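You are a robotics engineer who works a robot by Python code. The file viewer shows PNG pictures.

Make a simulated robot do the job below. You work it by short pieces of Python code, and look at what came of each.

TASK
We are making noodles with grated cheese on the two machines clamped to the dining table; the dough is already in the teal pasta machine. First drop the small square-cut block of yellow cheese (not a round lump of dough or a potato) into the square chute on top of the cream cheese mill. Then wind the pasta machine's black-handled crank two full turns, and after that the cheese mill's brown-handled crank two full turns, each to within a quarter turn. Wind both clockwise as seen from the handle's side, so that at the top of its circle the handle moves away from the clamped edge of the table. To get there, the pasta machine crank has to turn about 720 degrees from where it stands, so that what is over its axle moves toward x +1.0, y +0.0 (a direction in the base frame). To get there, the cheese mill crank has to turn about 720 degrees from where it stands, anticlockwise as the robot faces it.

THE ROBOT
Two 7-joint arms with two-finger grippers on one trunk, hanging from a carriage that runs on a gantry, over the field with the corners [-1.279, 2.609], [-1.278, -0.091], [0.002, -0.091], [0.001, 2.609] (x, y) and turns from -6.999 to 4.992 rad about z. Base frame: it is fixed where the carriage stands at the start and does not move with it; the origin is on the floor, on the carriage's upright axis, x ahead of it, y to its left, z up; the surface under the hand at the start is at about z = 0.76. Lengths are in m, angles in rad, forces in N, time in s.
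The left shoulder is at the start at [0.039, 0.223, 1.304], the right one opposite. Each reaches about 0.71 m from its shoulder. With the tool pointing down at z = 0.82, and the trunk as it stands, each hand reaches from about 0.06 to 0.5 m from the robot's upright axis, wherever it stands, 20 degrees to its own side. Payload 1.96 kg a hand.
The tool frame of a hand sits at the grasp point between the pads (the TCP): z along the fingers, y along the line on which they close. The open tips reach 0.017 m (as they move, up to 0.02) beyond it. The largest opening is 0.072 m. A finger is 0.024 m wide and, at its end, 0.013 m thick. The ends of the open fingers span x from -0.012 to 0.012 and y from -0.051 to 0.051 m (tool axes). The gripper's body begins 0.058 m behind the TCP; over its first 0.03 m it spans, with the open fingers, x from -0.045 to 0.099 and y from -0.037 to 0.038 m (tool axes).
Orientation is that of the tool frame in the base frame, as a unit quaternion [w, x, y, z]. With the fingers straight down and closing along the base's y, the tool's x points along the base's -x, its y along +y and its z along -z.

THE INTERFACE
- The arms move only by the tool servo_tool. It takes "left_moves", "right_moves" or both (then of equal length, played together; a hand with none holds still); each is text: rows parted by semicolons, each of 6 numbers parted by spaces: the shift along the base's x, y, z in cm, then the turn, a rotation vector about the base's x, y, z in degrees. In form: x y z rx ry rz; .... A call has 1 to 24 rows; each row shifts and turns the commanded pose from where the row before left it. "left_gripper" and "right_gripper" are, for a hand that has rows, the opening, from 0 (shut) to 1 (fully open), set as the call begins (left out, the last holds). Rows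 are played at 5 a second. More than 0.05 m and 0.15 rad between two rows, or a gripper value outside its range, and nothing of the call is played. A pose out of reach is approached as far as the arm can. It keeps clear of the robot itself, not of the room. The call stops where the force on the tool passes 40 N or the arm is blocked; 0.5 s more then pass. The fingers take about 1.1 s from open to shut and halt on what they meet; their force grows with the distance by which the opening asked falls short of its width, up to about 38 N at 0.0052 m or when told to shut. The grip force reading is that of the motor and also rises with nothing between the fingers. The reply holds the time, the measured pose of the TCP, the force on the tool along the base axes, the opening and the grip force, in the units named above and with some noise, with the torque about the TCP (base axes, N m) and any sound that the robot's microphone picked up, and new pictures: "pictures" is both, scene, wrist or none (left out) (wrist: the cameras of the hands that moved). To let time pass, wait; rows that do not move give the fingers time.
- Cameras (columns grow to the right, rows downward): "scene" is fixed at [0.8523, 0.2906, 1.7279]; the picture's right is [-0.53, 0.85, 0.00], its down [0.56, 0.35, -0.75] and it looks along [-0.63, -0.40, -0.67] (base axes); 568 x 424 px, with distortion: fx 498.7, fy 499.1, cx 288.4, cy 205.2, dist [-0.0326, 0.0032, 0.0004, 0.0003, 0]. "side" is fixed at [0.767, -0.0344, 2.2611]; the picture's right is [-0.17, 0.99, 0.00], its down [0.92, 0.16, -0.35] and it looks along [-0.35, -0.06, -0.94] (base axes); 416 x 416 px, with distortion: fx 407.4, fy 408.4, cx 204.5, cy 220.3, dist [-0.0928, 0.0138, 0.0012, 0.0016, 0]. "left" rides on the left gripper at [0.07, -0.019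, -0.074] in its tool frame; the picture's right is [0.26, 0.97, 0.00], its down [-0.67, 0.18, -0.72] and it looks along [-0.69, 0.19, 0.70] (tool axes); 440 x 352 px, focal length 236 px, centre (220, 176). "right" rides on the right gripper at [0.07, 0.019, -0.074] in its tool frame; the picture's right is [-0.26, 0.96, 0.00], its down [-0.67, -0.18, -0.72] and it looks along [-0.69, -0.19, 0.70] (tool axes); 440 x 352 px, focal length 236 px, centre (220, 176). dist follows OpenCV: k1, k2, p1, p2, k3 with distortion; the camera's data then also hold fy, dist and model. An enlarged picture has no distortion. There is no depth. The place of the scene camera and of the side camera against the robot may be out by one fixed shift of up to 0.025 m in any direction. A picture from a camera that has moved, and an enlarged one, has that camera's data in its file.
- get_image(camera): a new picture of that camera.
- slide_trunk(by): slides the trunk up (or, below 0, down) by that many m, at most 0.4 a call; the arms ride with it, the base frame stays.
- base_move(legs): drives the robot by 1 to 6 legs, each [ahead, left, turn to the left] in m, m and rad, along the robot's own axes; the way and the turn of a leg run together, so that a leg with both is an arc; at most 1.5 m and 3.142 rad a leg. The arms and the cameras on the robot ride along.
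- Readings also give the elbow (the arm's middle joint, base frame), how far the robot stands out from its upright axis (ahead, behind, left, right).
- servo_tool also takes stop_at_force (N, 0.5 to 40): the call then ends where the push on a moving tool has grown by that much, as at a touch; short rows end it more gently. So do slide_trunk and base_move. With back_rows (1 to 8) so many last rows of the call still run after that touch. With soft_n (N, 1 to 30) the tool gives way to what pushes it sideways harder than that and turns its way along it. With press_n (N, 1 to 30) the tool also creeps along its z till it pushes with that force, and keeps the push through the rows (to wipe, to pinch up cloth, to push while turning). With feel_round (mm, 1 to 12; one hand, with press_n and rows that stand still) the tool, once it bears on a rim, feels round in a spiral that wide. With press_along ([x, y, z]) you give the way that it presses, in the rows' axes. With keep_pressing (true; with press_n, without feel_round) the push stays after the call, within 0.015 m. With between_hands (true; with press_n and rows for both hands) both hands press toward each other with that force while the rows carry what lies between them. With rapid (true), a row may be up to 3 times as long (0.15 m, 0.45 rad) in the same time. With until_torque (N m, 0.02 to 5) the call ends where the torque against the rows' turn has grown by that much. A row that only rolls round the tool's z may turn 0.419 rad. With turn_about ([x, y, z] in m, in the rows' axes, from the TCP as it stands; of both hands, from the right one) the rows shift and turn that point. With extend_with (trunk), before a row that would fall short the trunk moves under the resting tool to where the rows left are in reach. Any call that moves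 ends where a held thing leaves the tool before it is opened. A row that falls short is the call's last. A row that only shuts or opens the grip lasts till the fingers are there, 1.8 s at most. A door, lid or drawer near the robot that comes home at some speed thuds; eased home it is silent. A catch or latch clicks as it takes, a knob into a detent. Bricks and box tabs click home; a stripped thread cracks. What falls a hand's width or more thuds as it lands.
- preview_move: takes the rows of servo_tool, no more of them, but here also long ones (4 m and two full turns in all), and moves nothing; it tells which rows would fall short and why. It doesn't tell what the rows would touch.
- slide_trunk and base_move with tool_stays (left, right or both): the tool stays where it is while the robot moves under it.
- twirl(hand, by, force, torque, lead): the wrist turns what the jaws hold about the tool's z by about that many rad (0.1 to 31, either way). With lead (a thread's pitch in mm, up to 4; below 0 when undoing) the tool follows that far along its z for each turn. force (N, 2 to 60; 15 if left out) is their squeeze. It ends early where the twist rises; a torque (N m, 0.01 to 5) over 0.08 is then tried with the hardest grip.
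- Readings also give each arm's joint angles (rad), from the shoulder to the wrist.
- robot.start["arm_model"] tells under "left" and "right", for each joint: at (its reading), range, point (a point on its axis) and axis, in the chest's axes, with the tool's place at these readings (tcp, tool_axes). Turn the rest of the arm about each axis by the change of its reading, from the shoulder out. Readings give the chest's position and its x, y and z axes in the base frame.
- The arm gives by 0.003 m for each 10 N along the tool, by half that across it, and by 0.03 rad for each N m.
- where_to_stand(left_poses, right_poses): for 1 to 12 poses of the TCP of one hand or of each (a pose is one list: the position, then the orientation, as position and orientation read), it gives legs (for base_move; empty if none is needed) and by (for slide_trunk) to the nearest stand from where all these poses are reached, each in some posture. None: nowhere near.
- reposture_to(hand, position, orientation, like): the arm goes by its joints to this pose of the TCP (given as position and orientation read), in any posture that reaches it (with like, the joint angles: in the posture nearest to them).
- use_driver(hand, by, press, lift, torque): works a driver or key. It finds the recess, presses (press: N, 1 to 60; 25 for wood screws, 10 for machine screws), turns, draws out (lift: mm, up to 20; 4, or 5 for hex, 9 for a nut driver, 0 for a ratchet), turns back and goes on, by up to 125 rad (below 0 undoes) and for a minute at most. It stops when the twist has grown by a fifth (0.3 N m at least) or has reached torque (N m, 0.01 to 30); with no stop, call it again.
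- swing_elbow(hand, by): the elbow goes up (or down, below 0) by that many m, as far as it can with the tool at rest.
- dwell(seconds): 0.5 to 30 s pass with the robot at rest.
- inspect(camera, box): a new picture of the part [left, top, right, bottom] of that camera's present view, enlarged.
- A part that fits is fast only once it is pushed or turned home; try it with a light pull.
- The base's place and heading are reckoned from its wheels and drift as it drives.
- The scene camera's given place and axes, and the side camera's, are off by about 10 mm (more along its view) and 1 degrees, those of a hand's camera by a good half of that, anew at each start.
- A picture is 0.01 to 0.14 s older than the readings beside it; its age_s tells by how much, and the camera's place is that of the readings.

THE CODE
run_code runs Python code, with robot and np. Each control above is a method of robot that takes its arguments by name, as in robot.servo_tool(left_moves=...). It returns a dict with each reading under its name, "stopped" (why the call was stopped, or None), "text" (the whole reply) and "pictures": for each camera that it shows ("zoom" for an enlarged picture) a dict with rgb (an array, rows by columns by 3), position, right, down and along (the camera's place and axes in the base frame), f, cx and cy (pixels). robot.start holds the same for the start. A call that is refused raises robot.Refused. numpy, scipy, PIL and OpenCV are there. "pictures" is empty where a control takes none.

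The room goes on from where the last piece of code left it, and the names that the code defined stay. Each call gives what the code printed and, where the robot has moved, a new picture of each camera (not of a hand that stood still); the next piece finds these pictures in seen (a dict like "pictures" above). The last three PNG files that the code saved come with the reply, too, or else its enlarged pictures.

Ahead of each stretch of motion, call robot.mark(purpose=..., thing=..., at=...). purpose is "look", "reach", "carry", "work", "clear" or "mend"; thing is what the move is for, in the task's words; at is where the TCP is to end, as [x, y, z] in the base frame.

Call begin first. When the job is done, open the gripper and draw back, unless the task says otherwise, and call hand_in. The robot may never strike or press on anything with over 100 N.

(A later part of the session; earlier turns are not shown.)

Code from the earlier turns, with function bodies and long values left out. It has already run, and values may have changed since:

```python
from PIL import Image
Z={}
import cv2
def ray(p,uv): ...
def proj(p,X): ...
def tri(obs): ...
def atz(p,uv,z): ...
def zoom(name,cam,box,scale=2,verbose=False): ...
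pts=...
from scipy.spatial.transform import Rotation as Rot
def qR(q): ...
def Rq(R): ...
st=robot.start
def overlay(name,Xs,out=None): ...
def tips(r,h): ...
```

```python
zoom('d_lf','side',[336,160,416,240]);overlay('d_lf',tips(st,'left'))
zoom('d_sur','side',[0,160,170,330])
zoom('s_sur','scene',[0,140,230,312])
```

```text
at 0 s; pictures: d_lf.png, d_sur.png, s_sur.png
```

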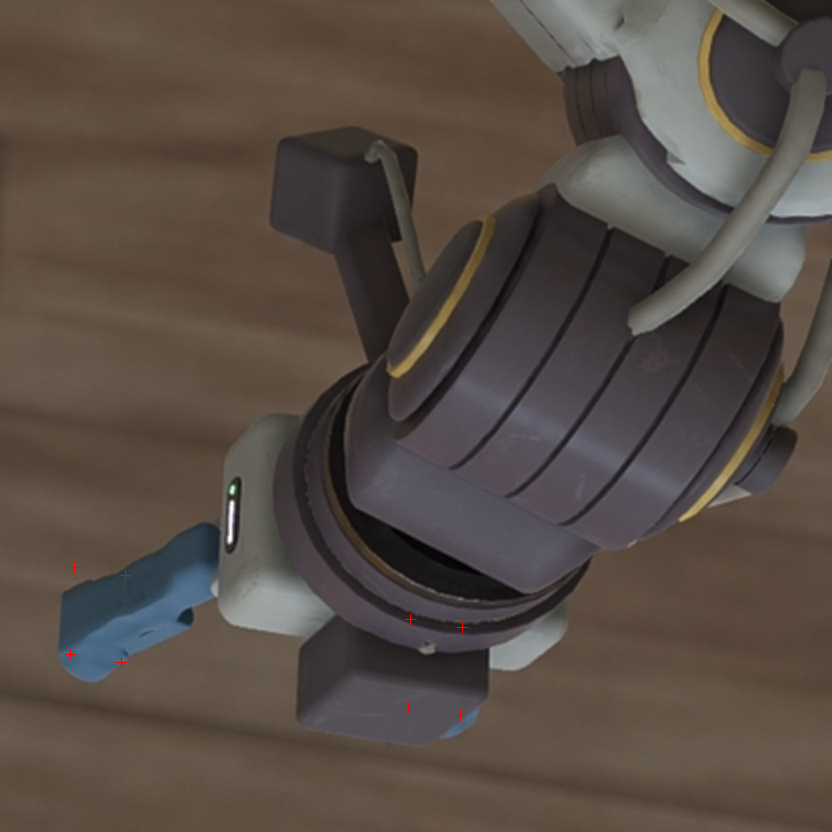

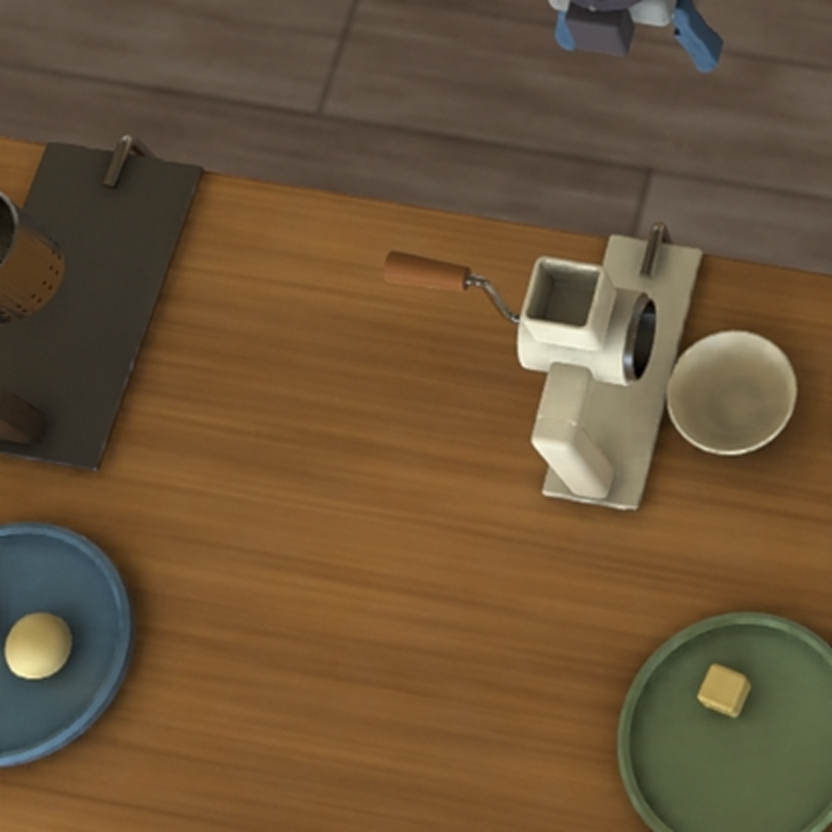

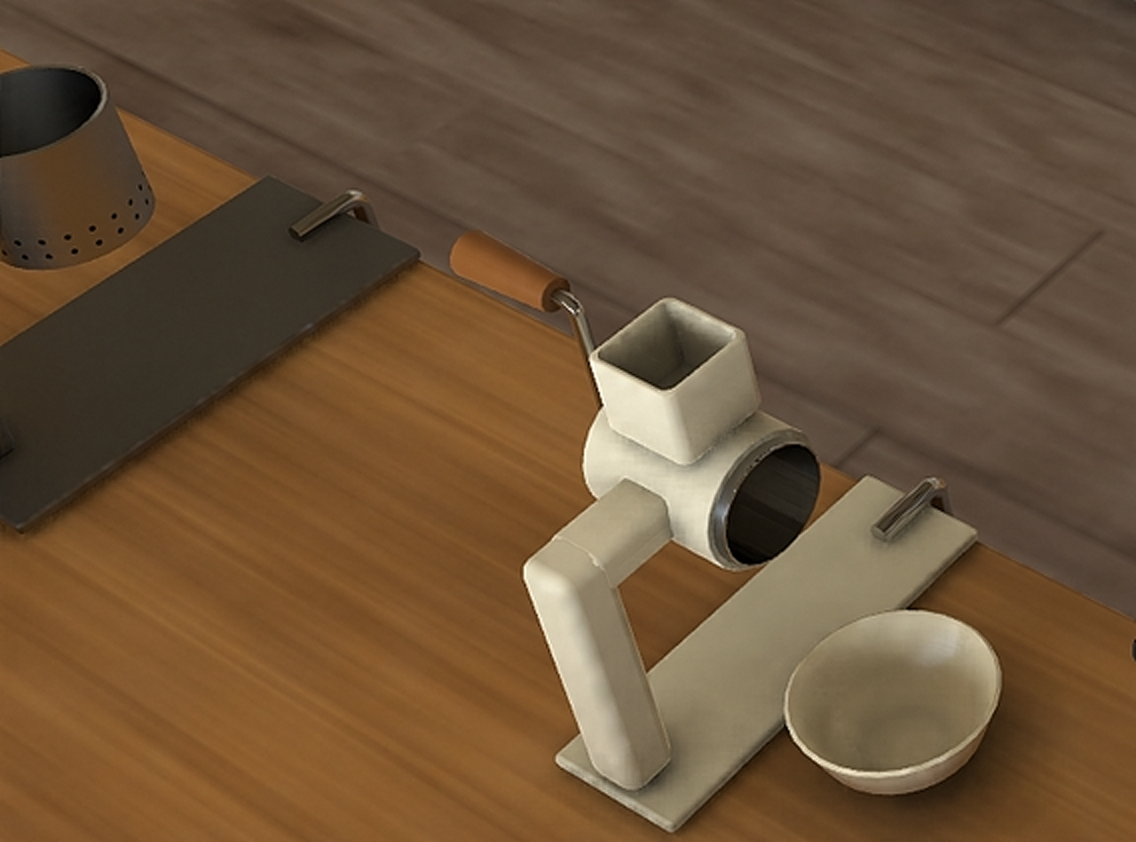

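```python
from scipy.optimize import least_squares
OBS={}
def add(pt,pic,uv,sig=4): OBS.setdefault(pt,{})[pic]=(np.array(uv,float),sig)
for k,v in pts.items():
    for pic,uv in zip(['s_mill2','d_mill2','r_mill2'],v): add('m_'+k,pic,uv,4 if k!='bend' else 7)
add('m_ax','d_mill2',(368,355),6);add('m_ax','r_mill2',(418,284),6)
add('p_hin','s_p2',(422,296));add('p_hin','d_p2',(306,353));add('p_hin','r_p2',(742,456),6)
add('p_hout','s_p2',(138,154));add('p_hout','d_p2',(111,321));add('p_hout','r_p2',(208,588))
add('p_bend','s_p2',(485,330),7);add('p_bend','d_p2',(350,360),6);add('p_bend','r_p2',(845,425),10)
add('p_ax','s_p2',(503,645),7);add('p_ax','d_p2',(347,447),6);add('p_ax','r_p2',(480,222),10)
add('p_base','d_p2',(364,759));add('p_base','r_p2',(175,428));add('p_base','s_pasta',(162,290),2)
add('m_b1','r_all',(466,395),3);add('m_b1','s_sur',(672,828),3);add('m_b1','d_sur',(637,508),2)
add('m_cl','r_all',(279,41),3);add('m_cl','s_sur',(879,533),3);add('m_cl','d_sur',(646,273),2)
for n,a,b in [('c_nr',(567,283),(363,308)),('c_nl',(655,377),(441,339)),('c_fl',(528,482),(408,423)),('c_fr',(434,387),(326,391))]:
    add(n,'s_c2',a,5);add(n,'d_c2',b,4)
add('k1','s_sur',(419,253),3);add('k1','d_sur',(202,167),2)
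add('k2','s_sur',(20,527),3);add('k2','d_sur',(98,467),2)
FIX={}
def tipc(r,h,s):
    return np.array(r[h+'_position'])+qR(r[h+'_orientation'])@np.array([0,s*0.0425,0.017])
for n,h,s,a,b in [('t1','right',-1,(425,530),(288,597)),('t2','right',1,(809,674),(618,647)),('t3','left',-1,(200,425),(94,633)),('t4','left',1,(990,708),(436,690))]:
    FIX[n]=(tipc(st,h,s),0.002)
    add(n,'s_%sf'%h[0],a,8);add(n,'d_%sf'%h[0],b,8)
CAMS=['s','d','r','l']
CE={c:np.zeros(6) for c in CAMS}
def corr(pic,e=None):
    p=dict(Z[pic]); 
    if e is None: e=CE[pic[0]]
    M=np.array([p['right'],p['down'],p['along']]).T
    p['position']=p['position']+M@e[:3]
    M=M@Rot.from_rotvec(e[3:]).as_matrix()
    p['right'],p['down'],p['along']=M.T
    return p
PT={}
def BA(show=True,extra=None):
    names=[n for n in OBS if len(OBS[n])>=2 or n in FIX]
    x0=np.concatenate([CE[c] for c in CAMS]+[FIX[n][0] if n in FIX else tri([(corr(p),o[0]) for p,o in OBS[n].items()])[0] for n in names])
    pics={p for n in names for p in OBS[n]}
    def res(x,rep=False):
        E={c:x[6*i:6*i+6] for i,c in enumerate(CAMS)}
        P={p:corr(p,E[p[0]]) for p in pics}
        out=[]
        for c in CAMS:
            s=(0.015,0.012) if c in 'sd' else (0.004,0.007)
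            out+= list(E[c][:3]/s[0])+list(E[c][3:]/s[1])
        XX={}
        for i,n in enumerate(names):
            X=x[24+3*i:27+3*i]; rr=[]; XX[n]=X
            for p,(uv,s) in OBS[n].items():
                r=(proj(P[p],X)-uv)/s; out+=list(r); rr.append(round(float(np.linalg.norm(r)),1))
            if n in FIX: out+=list((X-FIX[n][0])/FIX[n][1])
            if rep: 
                PT[n]=X.copy()
                if show: print(n,X.round(4),rr,(SD[24+3*i:27+3*i]*1000).round(1))
        if extra: out+=extra(XX)
        return np.array(out)
    s=least_squares(res,x0,loss='soft_l1',x_scale=0.01)
    SD=np.sqrt(np.diag(np.linalg.inv(s.jac.T@s.jac)))
    for i,c in enumerate(CAMS):
        CE[c]=s.x[6*i:6*i+6]; print(c,(CE[c][:3]*1000).round(1),np.degrees(CE[c][3:]).round(2))
    res(s.x,True)
BA()
```

```text
s [ 1.6  2.9 10.7] [-0.13  0.4  -0.03]
d [ 3.7 -6.5 -3.5] [-0.16 -0.22 -0.33]
r [ 5.5  1.2 -1.6] [ 0.11 -0.06  0.15]
l [ 0. -0.  0.] [-0. -0.  0.]
m_nr [ 0.3181 -0.4441  0.9783] [0.2, 0.4, 0.1] [2.6 3.2 3.5]
m_nl [ 0.318  -0.4005  0.9791] [0.4, 0.6, 0.2] [2.5 3.  3.4]
m_fl [ 0.3618 -0.4011  0.9784] [0.5, 0.9, 0.1] [2.5 3.  3.4]
m_fr [ 0.3614 -0.4441  0.9785] [0.7, 0.4, 0.5] [2.5 3.2 3.6]
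m_hin [ 0.3396 -0.4942  0.9749] [0.2, 0.3, 0.1] [2.6 3.5 3.7]
m_hout [ 0.3399 -0.5538  0.9741] [1.2, 0.8, 0.7] [2.7 3.9 3.9]
m_bend [ 0.3396 -0.4812  0.9746] [0.2, 0.4, 0.2] [2.7 3.6 3.9]
m_ax [ 0.3393 -0.4812  0.8993] [0.7, 0.5] [3.1 4.  5.3]
p_hin [ 0.3447 -0.0922  0.952 ] [0.1, 0.4, 0.2] [2.6 2.  3.4]
p_hout [ 0.3448 -0.15    0.9512] [0.3, 0.8, 0.2] [2.5 2.2 3.3]
p_bend [ 0.3446 -0.0803  0.9506] [0.3, 0.3, 0.3] [2.7 2.1 3.6]
p_ax [ 0.345  -0.0788  0.8673] [0.1, 0.3, 0.2] [3.  2.3 4.1]
p_base [ 0.4133 -0.0598  0.7581] [0.5, 0.2, 0.1] [3.3 2.5 4.9]
m_b1 [ 0.4376 -0.383   0.7593] [0.4, 0.5, 0.5] [3.3 3.7 5.4]
m_cl [ 0.243  -0.4217  0.7688] [0.5, 0.7, 1.0] [3.5 3.9 5.9]
c_nr [ 0.5533 -0.2895  0.7919] [0.2, 0.3] [3.3 3.5 5.9]
c_nl [ 0.5581 -0.2637  0.7911] [0.1, 0.1] [3.3 3.4 5.9]
c_fl [ 0.5842 -0.2678  0.7911] [0.3, 0.5] [3.3 3.5 6. ]
c_fr [ 0.5796 -0.2951  0.7904] [0.0, 0.1] [3.3 3.5 5.9]
k1 [ 0.2068 -0.8273  0.7543] [0.3, 0.3] [5.5 8.6 9.1]
k2 [ 0.4804 -0.8244  0.7579] [0.3, 0.4] [4.2 7.7 8.3]
t1 [ 0.2391 -0.3928  1.1926] [0.5, 1.2] [1.7 1.8 1.7]
t2 [ 0.2392 -0.3079  1.1929] [0.1, 0.4] [1.6 1.7 1.6]
t3 [0.3486 0.2578 1.3018] [0.3, 0.5] [1.7 1.5 1.7]
t4 [0.3485 0.344  1.3024] [0.1, 0.2] [1.7 1.7 1.7]
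at 0 s; pictures: none, as the robot has not moved
```

```python
AM=st['arm_model']['right']
def fk(q,chest):
    R=np.eye(3);t=np.zeros(3);P=[]
    for i in range(7):
        a=np.array(AM['axis'][i]);a/=np.linalg.norm(a);p=np.array(AM['point'][i])
        P.append(R@p+t+chest)
        Ri=Rot.from_rotvec(a*(q[i]-AM['at'][i])).as_matrix()
        t=t+R@(p-Ri@p);R=R@Ri
    return R@np.array(AM['tcp'])+t+chest,R@np.array(AM['tool_axes']).T,np.array(P)
rng=np.array(AM['range'])
def ik(P,R,q0,chest):
    def f(q):
        p,r,_=fk(q,chest)
        return np.concatenate([(p-P)*100,Rot.from_matrix(r@R.T).as_rotvec()*30,(q-q0)*0.03,0.03*((q-rng.mean(1))/(rng[:,1]-rng[:,0])*2)**4])
    s=least_squares(f,np.clip(q0,rng[:,0]+1e-3,rng[:,1]-1e-3),bounds=(rng[:,0],rng[:,1]))
    return s.x,np.linalg.norm(s.fun[:6])
R0=np.diag([-1.,1,-1])
def Rx(a):return Rot.from_euler('x',a,degrees=True).as_matrix()
def Ry(a):return Rot.from_euler('y',a,degrees=True).as_matrix()
def Rz(a):return Rot.from_euler('z',a,degrees=True).as_matrix()
Rch=Rz(-10)@Ry(-30)@R0; Rdrop=Ry(-30)@R0
Rp=Rx(25)@Rz(90)@R0; Rm=Ry(-30)@Rx(25)@Rz(90)@R0
print(Rch[:,2],Rp[:,2],Rm[:,2])
def circ(c,r,th): return np.array(c)+r*np.array([np.sin(np.radians(th)),0,np.cos(np.radians(th))])
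poses=[([0.569,-0.279,0.786],Rch),([0.53,-0.279,0.90],Rch),([0.34,-0.4225,1.0],Rdrop)]+[(circ([0.3447,-0.125,0.87],0.085,t),Rp) for t in range(0,360,60)]+[(circ([0.3396,-0.527,0.90],0.075,t),Rm) for t in range(0,360,60)]
for zs in (1.12,1.17):
    q=np.array(st['right_joint angles']);print(zs)
    for P,R in poses:
        q,e=ik(np.array(P),R,q,np.array([0,0,zs])); print(np.round(P,3),q.round(2),round(e,3),fk(q,np.array([0,0,zs]))[2][3].round(2))
sel=[poses[i] for i in (0,2,3,5,6,7,8,9,11,12,13)]
r=robot.where_to_stand(right_poses=[list(map(float,P))+list(map(float,Rq(R))) for P,R in sel]);print(r['text'])
```

```text
[ 0.49240388 -0.08682409 -0.8660254 ] [ 0.          0.42261826 -0.90630779] [ 0.45315389  0.42261826 -0.78488557]
1.12
[ 0.569 -0.279  0.786] [ 1.74 -0.01 -0.19  1.12 -0.09 -0.11  0.23] 0.0 [ 0.3  -0.23  1.14]
[ 0.53  -0.279  0.9  ] [ 2.21  0.   -0.15  1.59 -0.06 -0.1   0.14] 0.0 [ 0.26 -0.23  1.25]
[ 0.34  -0.422  1.   ] [ 2.72  0.12 -0.96  2.17 -0.69 -0.19 -0.61] 0.0 [ 0.16 -0.28  1.35]
[ 0.345 -0.125  0.955] [ 2.6  -0.16 -0.17  2.11 -0.73 -0.42 -1.3 ] 0.0 [ 0.2  -0.19  1.33]
[ 0.418 -0.125  0.912] [ 2.31 -0.04 -0.08  1.73 -0.6  -0.51 -1.28] 0.0 [ 0.25 -0.22  1.27]
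[ 0.418 -0.125  0.828] [ 2.05  0.   -0.03  1.63 -0.5  -0.38 -1.39] 0.0 [ 0.28 -0.22  1.22]
[ 0.345 -0.125  0.785] [ 2.    0.03  0.01  1.9  -0.42 -0.11 -1.55] 0.0 [ 0.29 -0.23  1.2 ]
[ 0.271 -0.125  0.827] [ 2.21  0.08  0.03  2.3  -0.36  0.07 -1.64] 0.0 [ 0.27 -0.24  1.25]
[ 0.271 -0.125  0.912] [ 2.59  0.13  0.06  2.43 -0.3  -0.16 -1.54] 0.0 [ 0.2  -0.25  1.33]
[ 0.34  -0.527  0.975] [ 2.7   0.89 -0.9   1.33 -0.91 -0.88 -2.13] 0.0 [ 0.12 -0.44  1.25]
[ 0.405 -0.527  0.938] [ 2.32  1.   -0.45  1.04 -0.8  -0.92 -2.08] 0.0 [ 0.15 -0.45  1.19]
[ 0.405 -0.527  0.862] [ 1.93  1.07 -0.15  0.91 -0.77 -0.85 -2.15] 0.0 [ 0.16 -0.45  1.14]
[ 0.34  -0.527  0.825] [ 1.99  1.11 -0.42  1.09 -0.91 -0.68 -2.26] 0.0 [ 0.15 -0.46  1.14]
[ 0.275 -0.527  0.862] [ 2.33  1.03 -0.95  1.35 -1.11 -0.6  -2.31] 0.0 [ 0.13 -0.46  1.19]
[ 0.275 -0.527  0.938] [ 2.59  0.88 -1.17  1.44 -1.18 -0.7  -2.22] 0.0 [ 0.13 -0.44  1.24]
1.17
[ 0.569 -0.279  0.786] [ 1.55  0.01 -0.18  0.92 -0.07 -0.12  0.24] 0.0 [ 0.3  -0.23  1.14]
[ 0.53  -0.279  0.9  ] [ 2.06  0.01 -0.14  1.53 -0.05 -0.02  0.14] 0.0 [ 0.28 -0.23  1.27]
[ 0.34  -0.422  1.   ] [ 2.59  0.23 -0.9   2.18 -0.67 -0.03 -0.67] 0.0 [ 0.18 -0.3   1.37]
[ 0.345 -0.125  0.955] [ 2.43 -0.14 -0.15  2.09 -0.67 -0.29 -1.38] 0.0 [ 0.23 -0.19  1.35]
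[ 0.418 -0.125  0.912] [ 2.16 -0.02 -0.06  1.68 -0.55 -0.42 -1.34] 0.0 [ 0.27 -0.22  1.29]
[ 0.418 -0.125  0.828] [ 1.88  0.02 -0.01  1.51 -0.47 -0.34 -1.42] 0.0 [ 0.3  -0.23  1.22]
[ 0.345 -0.125  0.785] [ 1.82  0.04  0.02  1.75 -0.4  -0.07 -1.58] 0.0 [ 0.3  -0.23  1.21]
[ 0.271 -0.125  0.827] [ 1.99  0.09  0.05  2.17 -0.36  0.14 -1.69] 0.0 [ 0.29 -0.24  1.25]
[ 0.271 -0.125  0.912] [ 2.36  0.13  0.07  2.37 -0.29 -0.02 -1.61] 0.0 [ 0.24 -0.25  1.33]
[ 0.34  -0.527  0.975] [ 2.53  0.96 -0.83  1.3  -0.91 -0.79 -2.2 ] 0.0 [ 0.13 -0.45  1.27]
[ 0.405 -0.527  0.938] [ 2.09  1.05 -0.28  0.97 -0.77 -0.86 -2.14] 0.0 [ 0.16 -0.45  1.21]
[ 0.405 -0.527  0.862] [ 1.56  1.1   0.22  0.75 -0.71 -0.87 -2.23] 0.0 [ 0.16 -0.45  1.14]
[ 0.34  -0.527  0.825] [ 1.57  1.16  0.01  0.92 -0.86 -0.7  -2.3 ] 0.0 [ 0.14 -0.46  1.14]
[ 0.275 -0.527  0.862] [ 2.03  1.12 -0.7   1.22 -1.1  -0.55 -2.33] 0.0 [ 0.14 -0.47  1.19]
[ 0.275 -0.527  0.938] [ 2.4   0.97 -1.05  1.38 -1.17 -0.61 -2.27] 0.0 [ 0.14 -0.45  1.25]
legs: [[0.0, -0.075, 0.0]]
by: -0.3
at 0 s; pictures: scene, side
```

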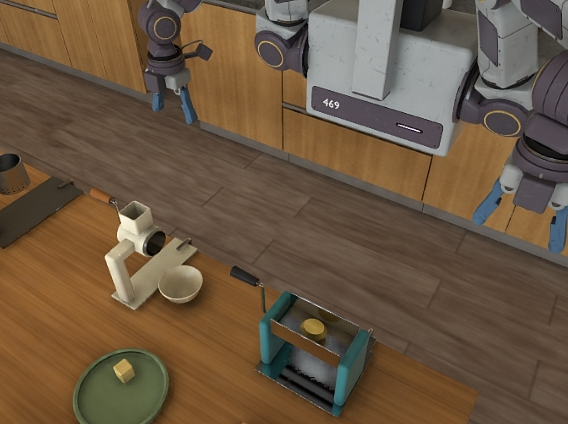

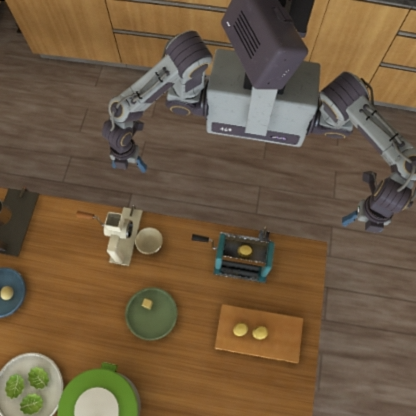

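```python
def wts(ps):
    r=robot.where_to_stand(right_poses=[list(map(float,P))+list(map(float,Rq(R))) for P,R in ps]);return r['text'].replace('\n',' ')
print(wts(poses[:3]));print(wts(poses[3:9]));print(wts(poses[9:]))
for a,b in [(20,30),(20,45),(15,45),(20,60)]:
    R=Ry(-b)@Rx(a)@Rz(90)@R0
    print(a,b,wts([(circ([0.3396,-0.527,0.90],0.075,t),R) for t in range(0,360,45)]))
```

```text
legs: [[0.0, 0.0, 0.262]] by: -0.2
legs: [] by: -0.1
legs: [[0.0, -0.075, 0.0]] by: -0.2
20 30 legs: [[0.0, -0.075, 0.0]] by: -0.2
20 45 legs: [[-0.0006, -0.0905, 0.0]] by: -0.1
15 45 legs: [[0.0, -0.075, 0.0]] by: -0.1
20 60 legs: [] by: -0.3
at 0 s; pictures: scene, side
```

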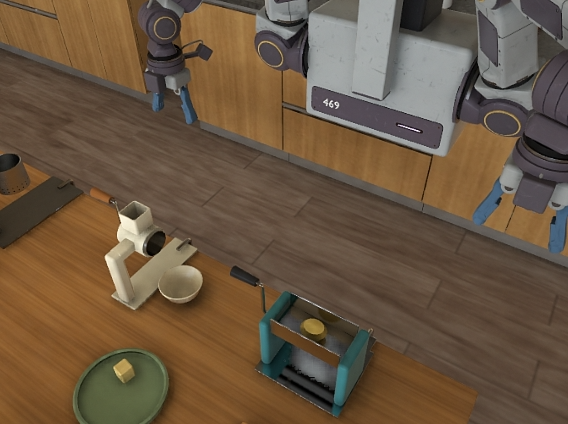

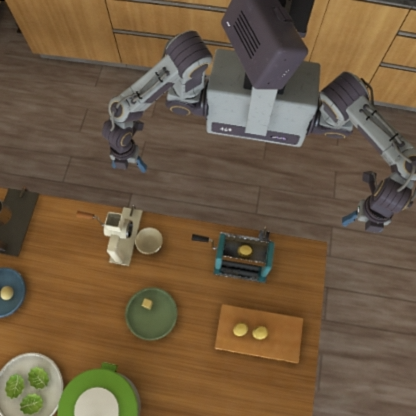

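```python
CMD={'P':np.array([0.239,-0.35,1.21]),'R':R0.copy()}
def rows_of(path,P=None,R=None):
    P=CMD['P'] if P is None else P; R=CMD['R'] if R is None else R
    out=[]
    for p,r in path:
        p=np.array(p,float)
        out.append(np.concatenate([(p-P)*100,np.degrees(Rot.from_matrix(r@R.T).as_rotvec())]));P,R=p,r
    return out
def txt(rows): return '; '.join(' '.join('%.3f'%v for v in r) for r in rows)
def prev(path,dz=0):
    return robot.preview_move(right_moves=txt(rows_of([(np.array(p)+[0,0,dz],r) for p,r in path])))['text']
Rm=Ry(-35)@Rx(20)@Rz(90)@R0
path=[([0.52,-0.279,0.90],Rch),([0.575,-0.279,0.78],Rch),([0.5,-0.33,1.05],Rch),([0.34,-0.4225,1.0],Rdrop),([0.34,-0.3,1.06],Rz(45)@R0)]+[(circ([0.3447,-0.125,0.87],0.085,t),Rp) for t in range(0,361,45)]+[([0.34,-0.4,1.07],Rm)]+[(circ([0.3396,-0.527,0.90],0.078,t),Rm) for t in range(0,361,45)]
for dz in (0.14,0.18,0.22): print(dz,prev(path,dz))
```

```text
0.14 every row is in reach
0.18 every row is in reach
0.22 every row is in reach
at 0 s; pictures: scene, side
```

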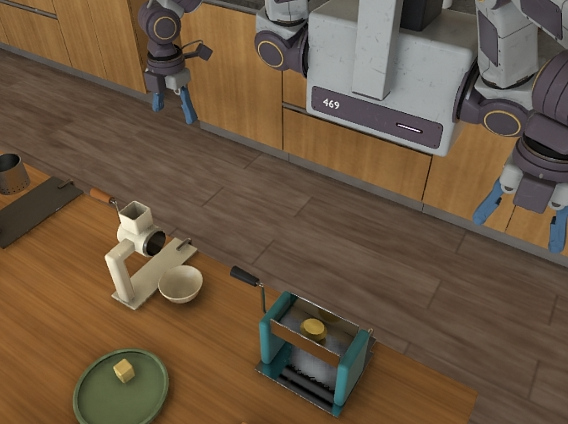

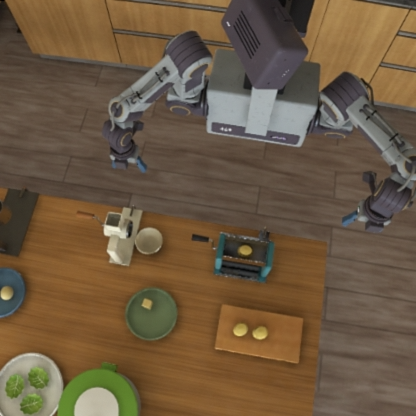

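```python
robot.mark(purpose='reach',thing='block of yellow cheese',at=[0.569,-0.279,0.787])
r=robot.slide_trunk(by=-0.16);print(r['text'])
```

```text
time: 2.6
left_position: [0.3489, 0.3024, 1.1597]
left_orientation: [-0.001, 0.0, 1.0, 0.0]
left_wrist_force: [-1.2, 0.6, 0.4]
left_moment: [0.0, -0.01, 0.0]
left_gripper_width: 0.0721
left_grasp_force: 0.1
left_joint angles: [2.773, -0.264, -0.845, 1.7, -1.189, -1.089, 0.365]
left_elbow: [0.1504, 0.1751, 1.3793]
right_position: [0.2404, -0.3509, 1.0508]
right_orientation: [0.001, 0.0, 1.0, 0.0]
right_wrist_force: [0.0, -0.2, -0.3]
right_moment: [-0.02, 0.04, -0.03]
right_gripper_width: 0.0719
right_grasp_force: 0.1
right_joint angles: [2.93, -0.234, -0.829, 2.375, -0.433, -0.744, -0.504]
right_elbow: [0.1125, -0.1825, 1.3932]
trunk travel left (down, up): [-0.467, 0.373]
robot x, y, heading: [-0.0007, 0.001, -0.006]
stands out: [0.395, 0.094, 0.371, 0.402]
chest position: [-0.0009, 0.0004, 1.1433]
chest axes: [[1.0, 0.0, 0.0], [0.0, 1.0, 0.0], [0.0, 0.0, 1.0]]
at 3 s; pictures: scene, right, left, side
```

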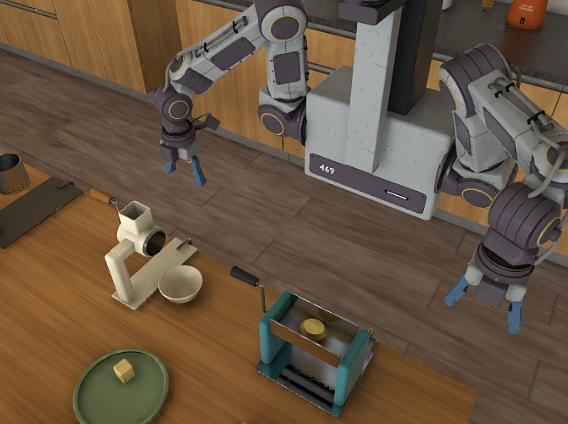

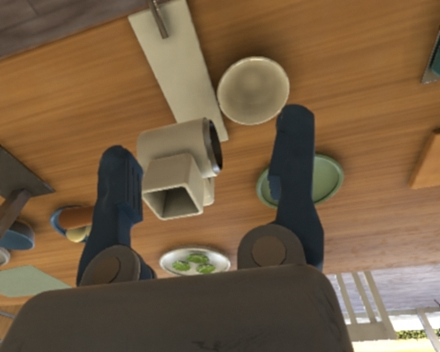

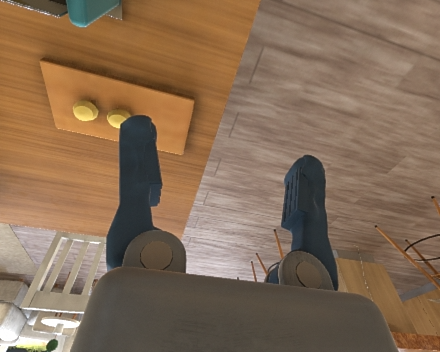

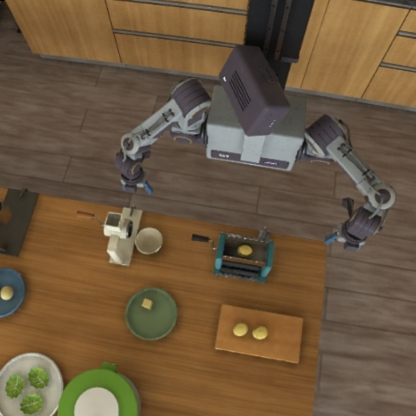

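```python
r1=r
zoom('r_m3','right',[130,135,240,223])
zoom('r_m4','right',[105,0,295,152])
zoom('s_rf2','scene',[135,125,229,195]);overlay('s_rf2',tips(r,'right'))
print(Z['r_m3']['position'])
for n in PT:
    if n[0]=='m': print(n,proj(corr('r_m3'),PT[n]).round(),proj(corr('r_m4'),PT[n]).round())
print([proj(corr('s_rf2'),tipc(r,'right',s)) for s in (-1,1)])
```

```text
[ 0.168  -0.3317  1.124 ]
m_nr [106. 467.] [177. 896.]
m_nl [443. 407.] [372. 861.]
m_fl [561. 618.] [440. 983.]
m_fr [261. 666.] [ 267. 1011.]
m_hin [-146.  612.] [ 31. 979.]
m_hout [-513.  675.] [-181. 1016.]
m_bend [-59. 594.] [ 81. 969.]
m_ax [ 74. 214.] [158. 749.]
m_b1 [788.  33.] [572. 644.]
m_cl [ 289. -785.] [283. 171.]
[array([433.76896405, 558.74508605]), array([791.20733541, 714.60696161])]
at 3 s; pictures: r_m3.png, r_m4.png, s_rf2.png
```

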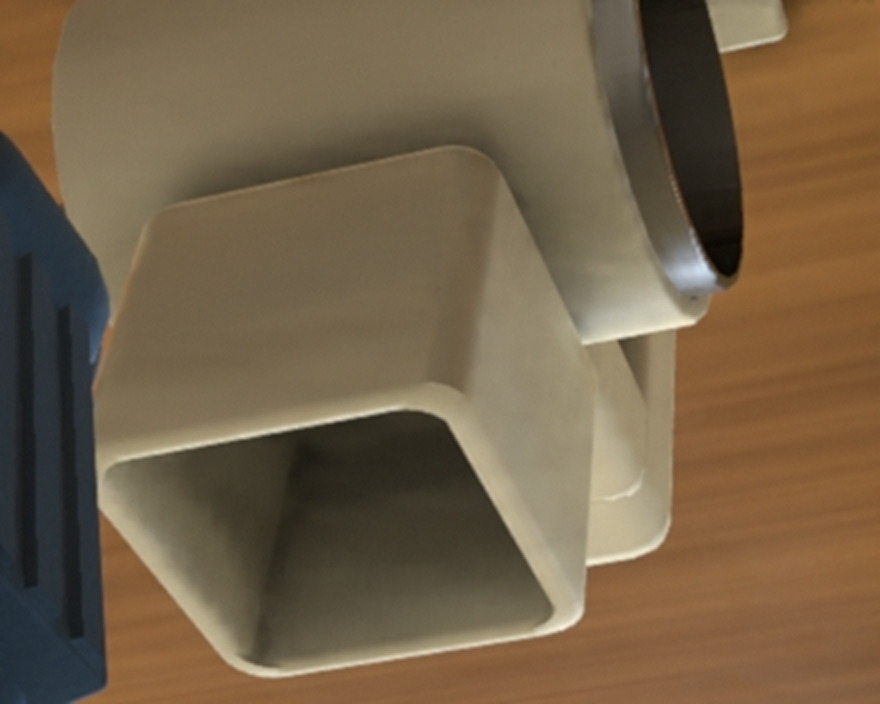

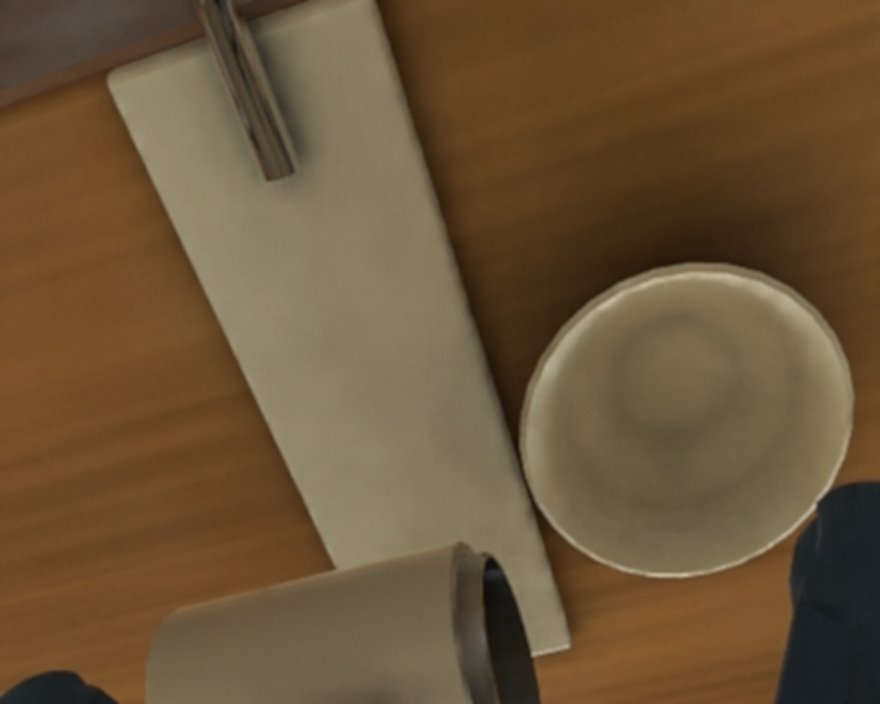

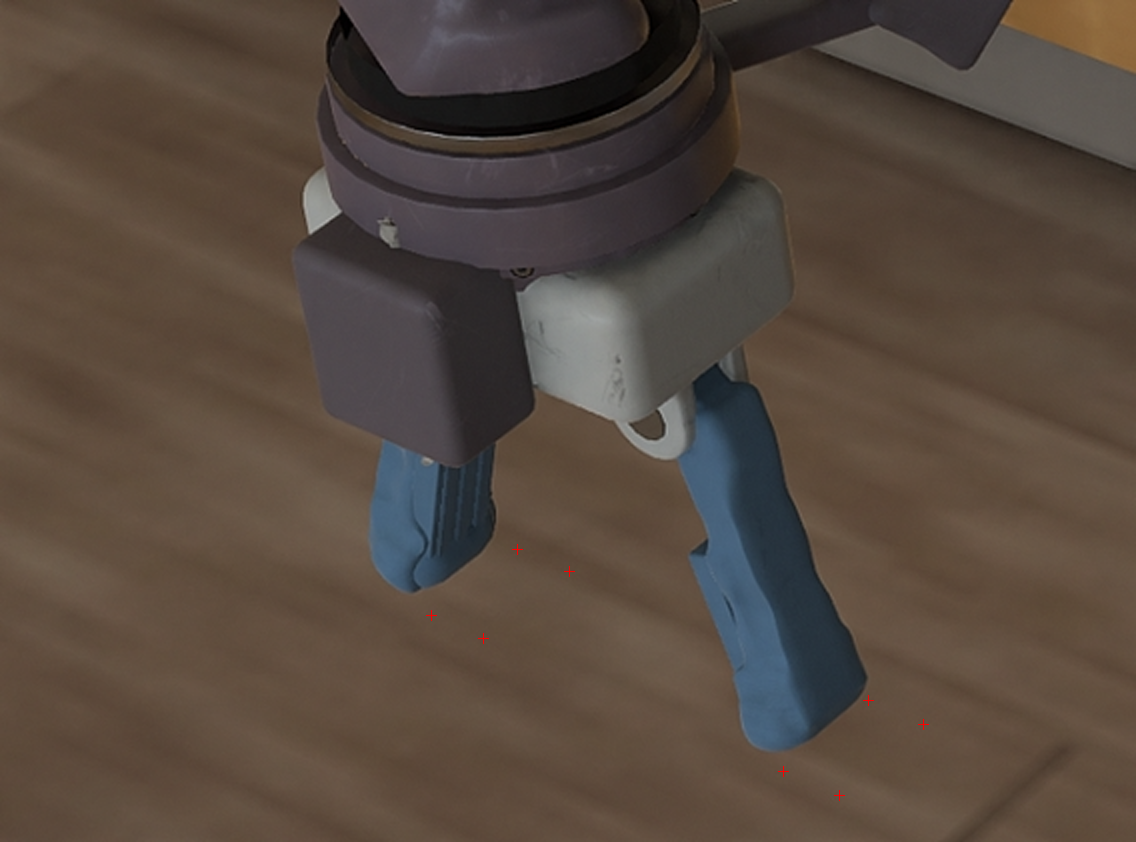

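```python
for n,uv in [('m_nr',(107,468)),('m_nl',(436,411)),('m_fl',(553,620)),('m_fr',(255,665)),('m_b1',(786,37))]: add(n,'r_m3',uv,6)
add('m_cl','r_m4',(278,175),4)
BA(False)
def bez(ctrl,R1,n,Rs=None,rot_frac=1.0,rot_start=0.0,ease=True):
    C=[CMD['P']]+[np.array(c,float) for c in ctrl]
    def b(t):
        Q=list(C)
        while len(Q)>1: Q=[(1-t)*Q[i]+t*Q[i+1] for i in range(len(Q)-1)]
        return Q[0]
    T=np.linspace(0,1,400);B=np.array([b(t) for t in T]);S=np.r_[0,np.cumsum(np.linalg.norm(np.diff(B,axis=0),axis=1))];S=S/S[-1]
    rv=Rot.from_matrix(R1@CMD['R'].T).as_rotvec();out=[]
    for i in range(1,n+1):
        u=i/n
        s=(0.4*u+0.6*(3*u*u-2*u**3)) if ease else u
        k=np.clip((s-rot_start)/(rot_frac-rot_start),0,1)
        out.append((b(np.interp(s,S,T)),Rot.from_rotvec(rv*k).as_matrix()@CMD['R']))
    return out
def show(r):
    print('t',r['time'],'stop',r['stopped'],'P',r['right_position'],'cmd',CMD['P'].round(4),'rotErr',np.degrees(Rot.from_matrix(qR(r['right_orientation'])@CMD['R'].T).as_rotvec()).round(1),'F',r['right_wrist_force'],'M',r['right_moment'],'w',r['right_gripper_width'],'g',r['right_grasp_force'])
    for l in r['text'].split('\n'):
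        if not any(l.startswith(k) for k in ('time','left_','right_p','right_o','right_w','right_m','right_g','trunk','robot x','stands','chest a')): print('  ',l)
def go(path,**kw):
    rows=rows_of(path)
    r=robot.servo_tool(right_moves=txt(rows),**kw)
    CMD['P'],CMD['R']=np.array(path[-1][0],float),path[-1][1]
    show(r);return r
cc=np.mean([PT[n] for n in PT if n.startswith('c_')],0);print(cc)
CMD['P']=np.array([0.2395,-0.3503,1.0503])
G=cc+[0,0,-0.004]
pre=G-0.085*Rch[:,2]
r=go(bez([[0.42,-0.265,1.04],pre],Rch,13),right_gripper=0.85)
zoom('r_c3','right',[150,50,300,170])
for n in PT:
    if n[0]=='c': print(n,proj(corr('r_c3'),PT[n]).round())
```

```text
s [ 3.8  2.3 11.7] [-0.17  0.26  0.05]
d [ 7.5 -7.4 -2.7] [-0.21 -0.4  -0.32]
r [ 6.7  1.3 -2. ] [ 0.   -0.21  0.02]
l [-0. -0.  0.] [ 0. -0.  0.]
[ 0.56926475 -0.27965286  0.79196894]
t 5.9 stop None P [0.5271, -0.273, 0.8619] cmd [ 0.5274 -0.2723  0.8616] rotErr [ 0.1 -0.  -0.1] F [0.0, 0.3, -0.7] M [0.01, 0.01, 0.01] w 0.0606 g 0.1
   right_joint angles: [2.005, -0.119, -0.286, 1.513, -0.19, 0.012, 0.291]
   right_elbow: [0.2848, -0.201, 1.2315]
   right joints allow a turn about the tool's z of: [3.84, -3.665]
   chest position: [-0.0009, 0.0004, 1.1433]
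c_nr [229. 201.]
c_nl [458. 133.]
c_fl [504. 267.]
c_fr [295. 317.]
at 6 s; pictures: scene, right, side, r_c3.png
```

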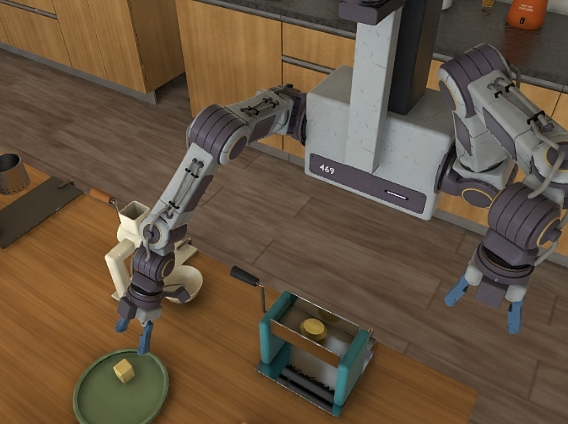

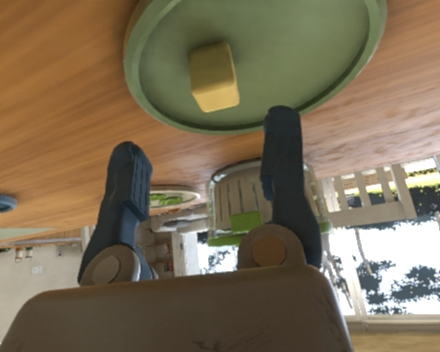

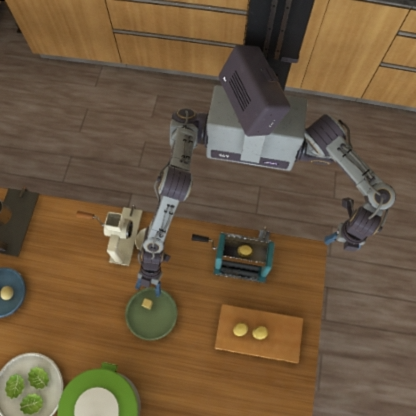

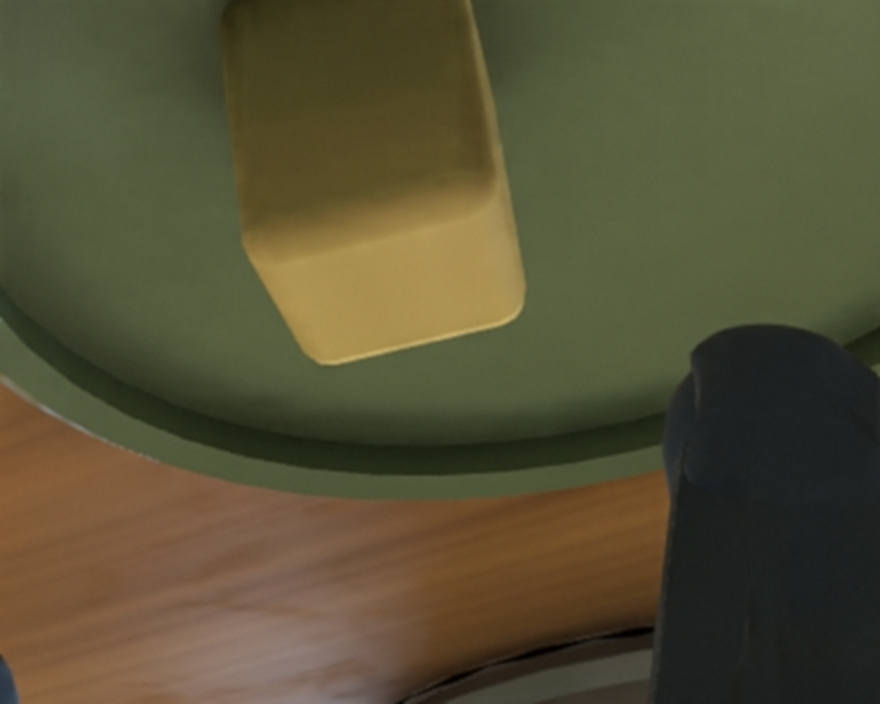

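```python
r2=r
for n,uv in [('c_nr',(252,252)),('c_nl',(497,192)),('c_fl',(521,316)),('c_fr',(318,364))]: add(n,'r_c3',uv,8)
BA()
zoom('r_c4','right',[160,30,270,118])
zoom('s_rf3','scene',[88,305,198,388])
print([proj(corr('s_rf3'),np.array(r['right_position'])+qR(r['right_orientation'])@[0,s*0.037,0.018]) for s in (-1,1)])
```

```text
s [ 5.3 -1.9 11.6] [-0.44  0.14  0.32]
d [  7.  -13.1  -5.2] [-0.48 -0.39 -0.25]
r [ 6.6  1.6 -2.5] [-0.19 -0.29  0.1 ]
l [ 0. -0. -0.] [-0.  0. -0.]
m_nr [ 0.3194 -0.4448  0.9798] [0.5, 0.6, 0.1, 0.4] [2.3 2.8 2.7]
m_nl [ 0.3192 -0.4013  0.9806] [0.3, 0.4, 0.4, 0.3] [2.3 2.7 2.7]
m_fl [ 0.363  -0.4021  0.9802] [0.4, 0.9, 0.2, 0.4] [2.2 2.7 2.6]
m_fr [ 0.3624 -0.4452  0.9802] [0.7, 0.5, 0.7, 0.4] [2.2 2.8 2.6]
m_hin [ 0.3407 -0.4951  0.9769] [0.3, 0.3, 0.1] [2.3 3.  2.9]
m_hout [ 0.341  -0.5548  0.9762] [1.1, 1.0, 0.7] [2.3 3.2 3.1]
m_bend [ 0.3408 -0.482   0.9765] [0.2, 0.5, 0.2] [2.4 3.2 3.2]
m_ax [ 0.341  -0.4826  0.9006] [0.7, 0.6] [2.7 3.5 4.6]
p_hin [ 0.3465 -0.0931  0.9529] [0.2, 0.2, 0.3] [2.4 2.  3.1]
p_hout [ 0.3464 -0.1509  0.9523] [0.3, 0.9, 0.1] [2.4 2.1 3. ]
p_bend [ 0.3463 -0.0813  0.9515] [0.2, 0.4, 0.3] [2.5 2.  3.3]
p_ax [ 0.3473 -0.0801  0.868 ] [0.3, 0.1, 0.3] [2.7 2.2 3.7]
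p_base [ 0.4161 -0.0614  0.7587] [0.3, 0.2, 0.3] [2.9 2.2 4.1]
m_b1 [ 0.4402 -0.3849  0.7611] [0.2, 0.3, 0.2, 0.1] [2.8 3.  3.8]
m_cl [ 0.2452 -0.4239  0.7689] [0.4, 0.7, 0.9, 0.7] [2.6 3.3 4.8]
c_nr [ 0.5568 -0.2897  0.7982] [0.4, 0.6, 0.2] [2.7 2.9 3.2]
c_nl [ 0.562  -0.2629  0.7988] [0.2, 1.1, 0.6] [2.8 2.8 3.2]
c_fl [ 0.5877 -0.2681  0.798 ] [0.7, 0.4, 0.5] [2.8 2.8 3.2]
c_fr [ 0.5832 -0.295   0.7976] [0.4, 0.5, 0.2] [2.8 2.9 3.2]
k1 [ 0.2097 -0.8286  0.7566] [0.2, 0.2] [4.7 7.7 8.2]
k2 [ 0.4834 -0.8249  0.7633] [0.3, 0.3] [3.6 6.9 7. ]
t1 [ 0.2387 -0.3928  1.1931] [0.6, 1.4] [1.6 1.8 1.7]
t2 [ 0.2389 -0.308   1.1932] [0.2, 0.5] [1.6 1.7 1.7]
t3 [0.3485 0.2577 1.3019] [0.4, 0.7] [1.7 1.5 1.7]
t4 [0.3485 0.3438 1.3023] [0.1, 0.5] [1.7 1.6 1.7]
[array([354.46421734, 264.00958619]), array([570.33269164, 478.67173469])]
at 6 s; pictures: r_c4.png, s_rf3.png
```

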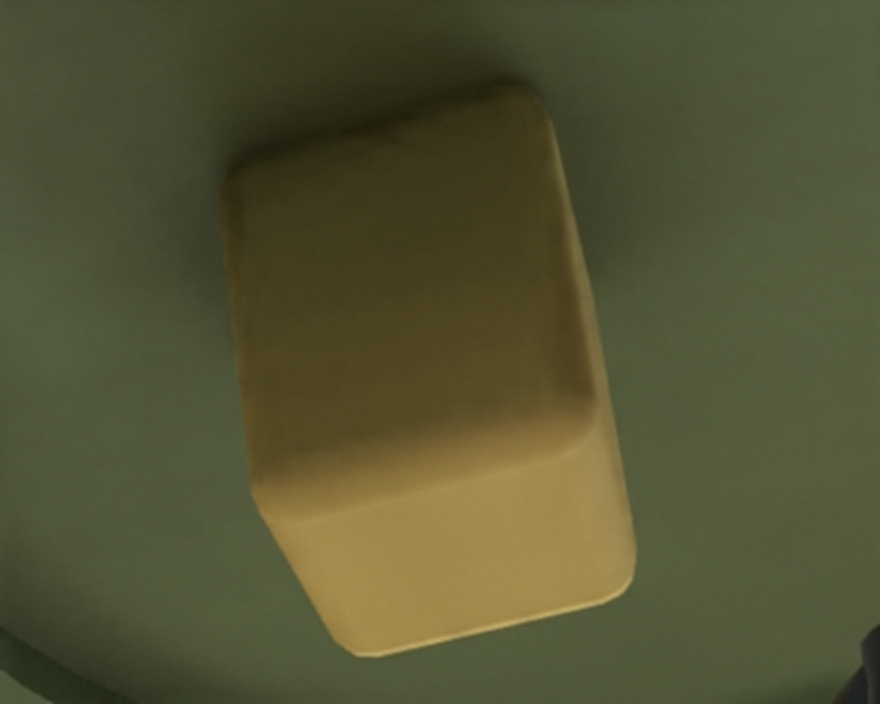

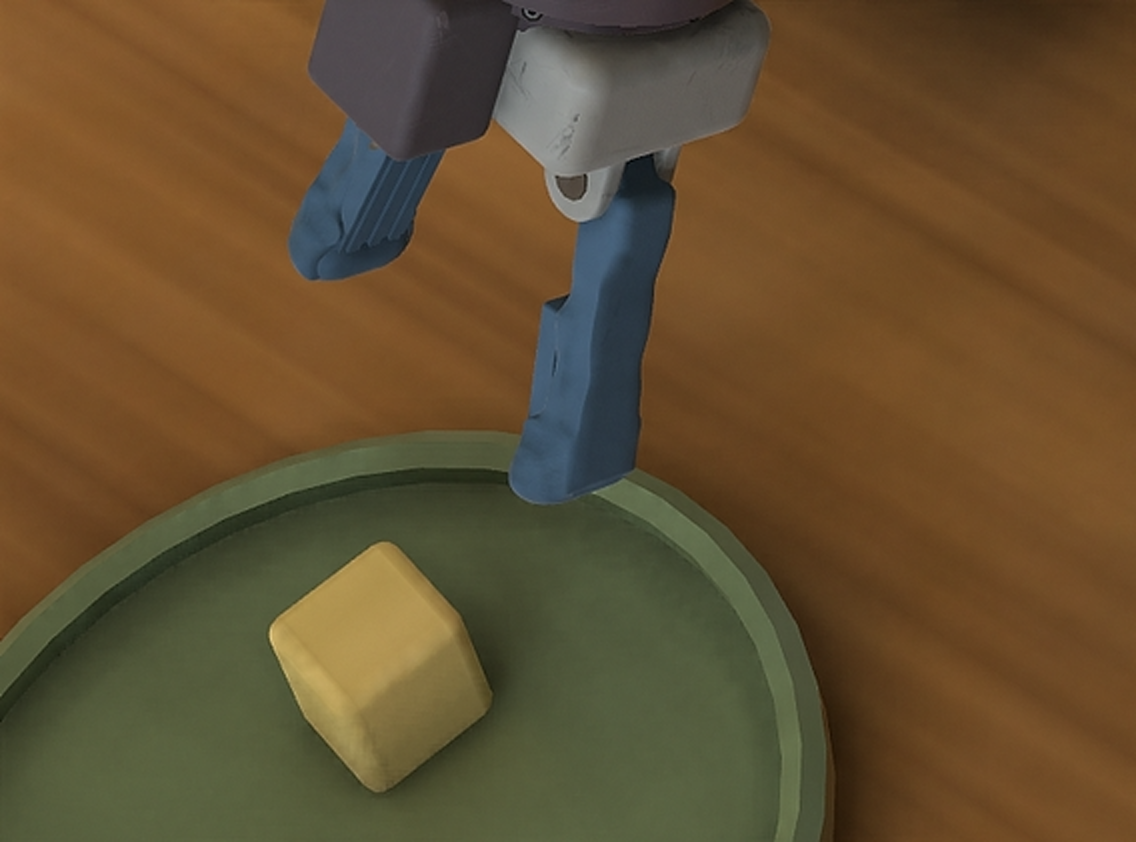

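```python
for n,s,uv in [('t5',-1,(352,258)),('t6',1,(574,483))]:
    FIX[n]=(np.array(r2['right_position'])+qR(r2['right_orientation'])@[0,s*0.037,0.018],0.0015); add(n,'s_rf3',uv,6)
add('cb_nl','r_c4',(535,90),10);add('cb_nl','s_c2',(692,472),5)
BA(False)
cc=np.mean([PT[n] for n in PT if n.startswith('c_')],0);print(cc,PT['cb_nl'])
G=cc+[-0.003,0.0005,-0.005]
robot.mark(purpose='reach',thing='block of yellow cheese',at=[float(v) for v in G])
r=go(bez([G],Rch,6))
if r['stopped'] is None and np.linalg.norm(r['right_wrist_force'])<4:
    r=go([(G,Rch)],right_gripper=0.33)
zoom('s_g','scene',[78,325,188,408])
```

```text
s [ 5.1 -1.9 11.6] [-0.45  0.15  0.31]
d [  6.9 -13.1  -5.1] [-0.49 -0.39 -0.26]
r [ 6.6  1.6 -2.3] [-0.18 -0.27  0.09]
l [ 0. -0.  0.] [-0. -0. -0.]
[ 0.57248855 -0.27892134  0.79804828] [ 0.56226107 -0.26311578  0.76599985]
t 7.6 stop None P [0.5691, -0.2781, 0.7943] cmd [ 0.5695 -0.2784  0.793 ] rotErr [-0.1  0.1 -0.1] F [0.0, 0.7, -0.5] M [-0.03, -0.01, -0.02] w 0.0606 g 0.0
   right_joint angles: [1.674, -0.038, -0.271, 1.047, -0.145, -0.113, 0.312]
   right_elbow: [0.3019, -0.2208, 1.1407]
   right joints allow a turn about the tool's z of: [4.887, -5.061]
   chest position: [-0.0008, 0.0004, 1.1433]
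t 9.2 stop None P [0.5692, -0.278, 0.7941] cmd [ 0.5695 -0.2784  0.793 ] rotErr [-0.1  0.1 -0.1] F [0.0, 0.1, 0.0] M [-0.02, 0.0, -0.01] w 0.03 g 35.8
   right_joint angles: [1.674, -0.038, -0.271, 1.045, -0.145, -0.112, 0.312]
   right_elbow: [0.3012, -0.2197, 1.1433]
   right joints allow a turn about the tool's z of: [4.887, -5.061]
   chest position: [-0.0009, 0.0004, 1.1433]
at 9 s; pictures: scene, right, side, s_g.png
```

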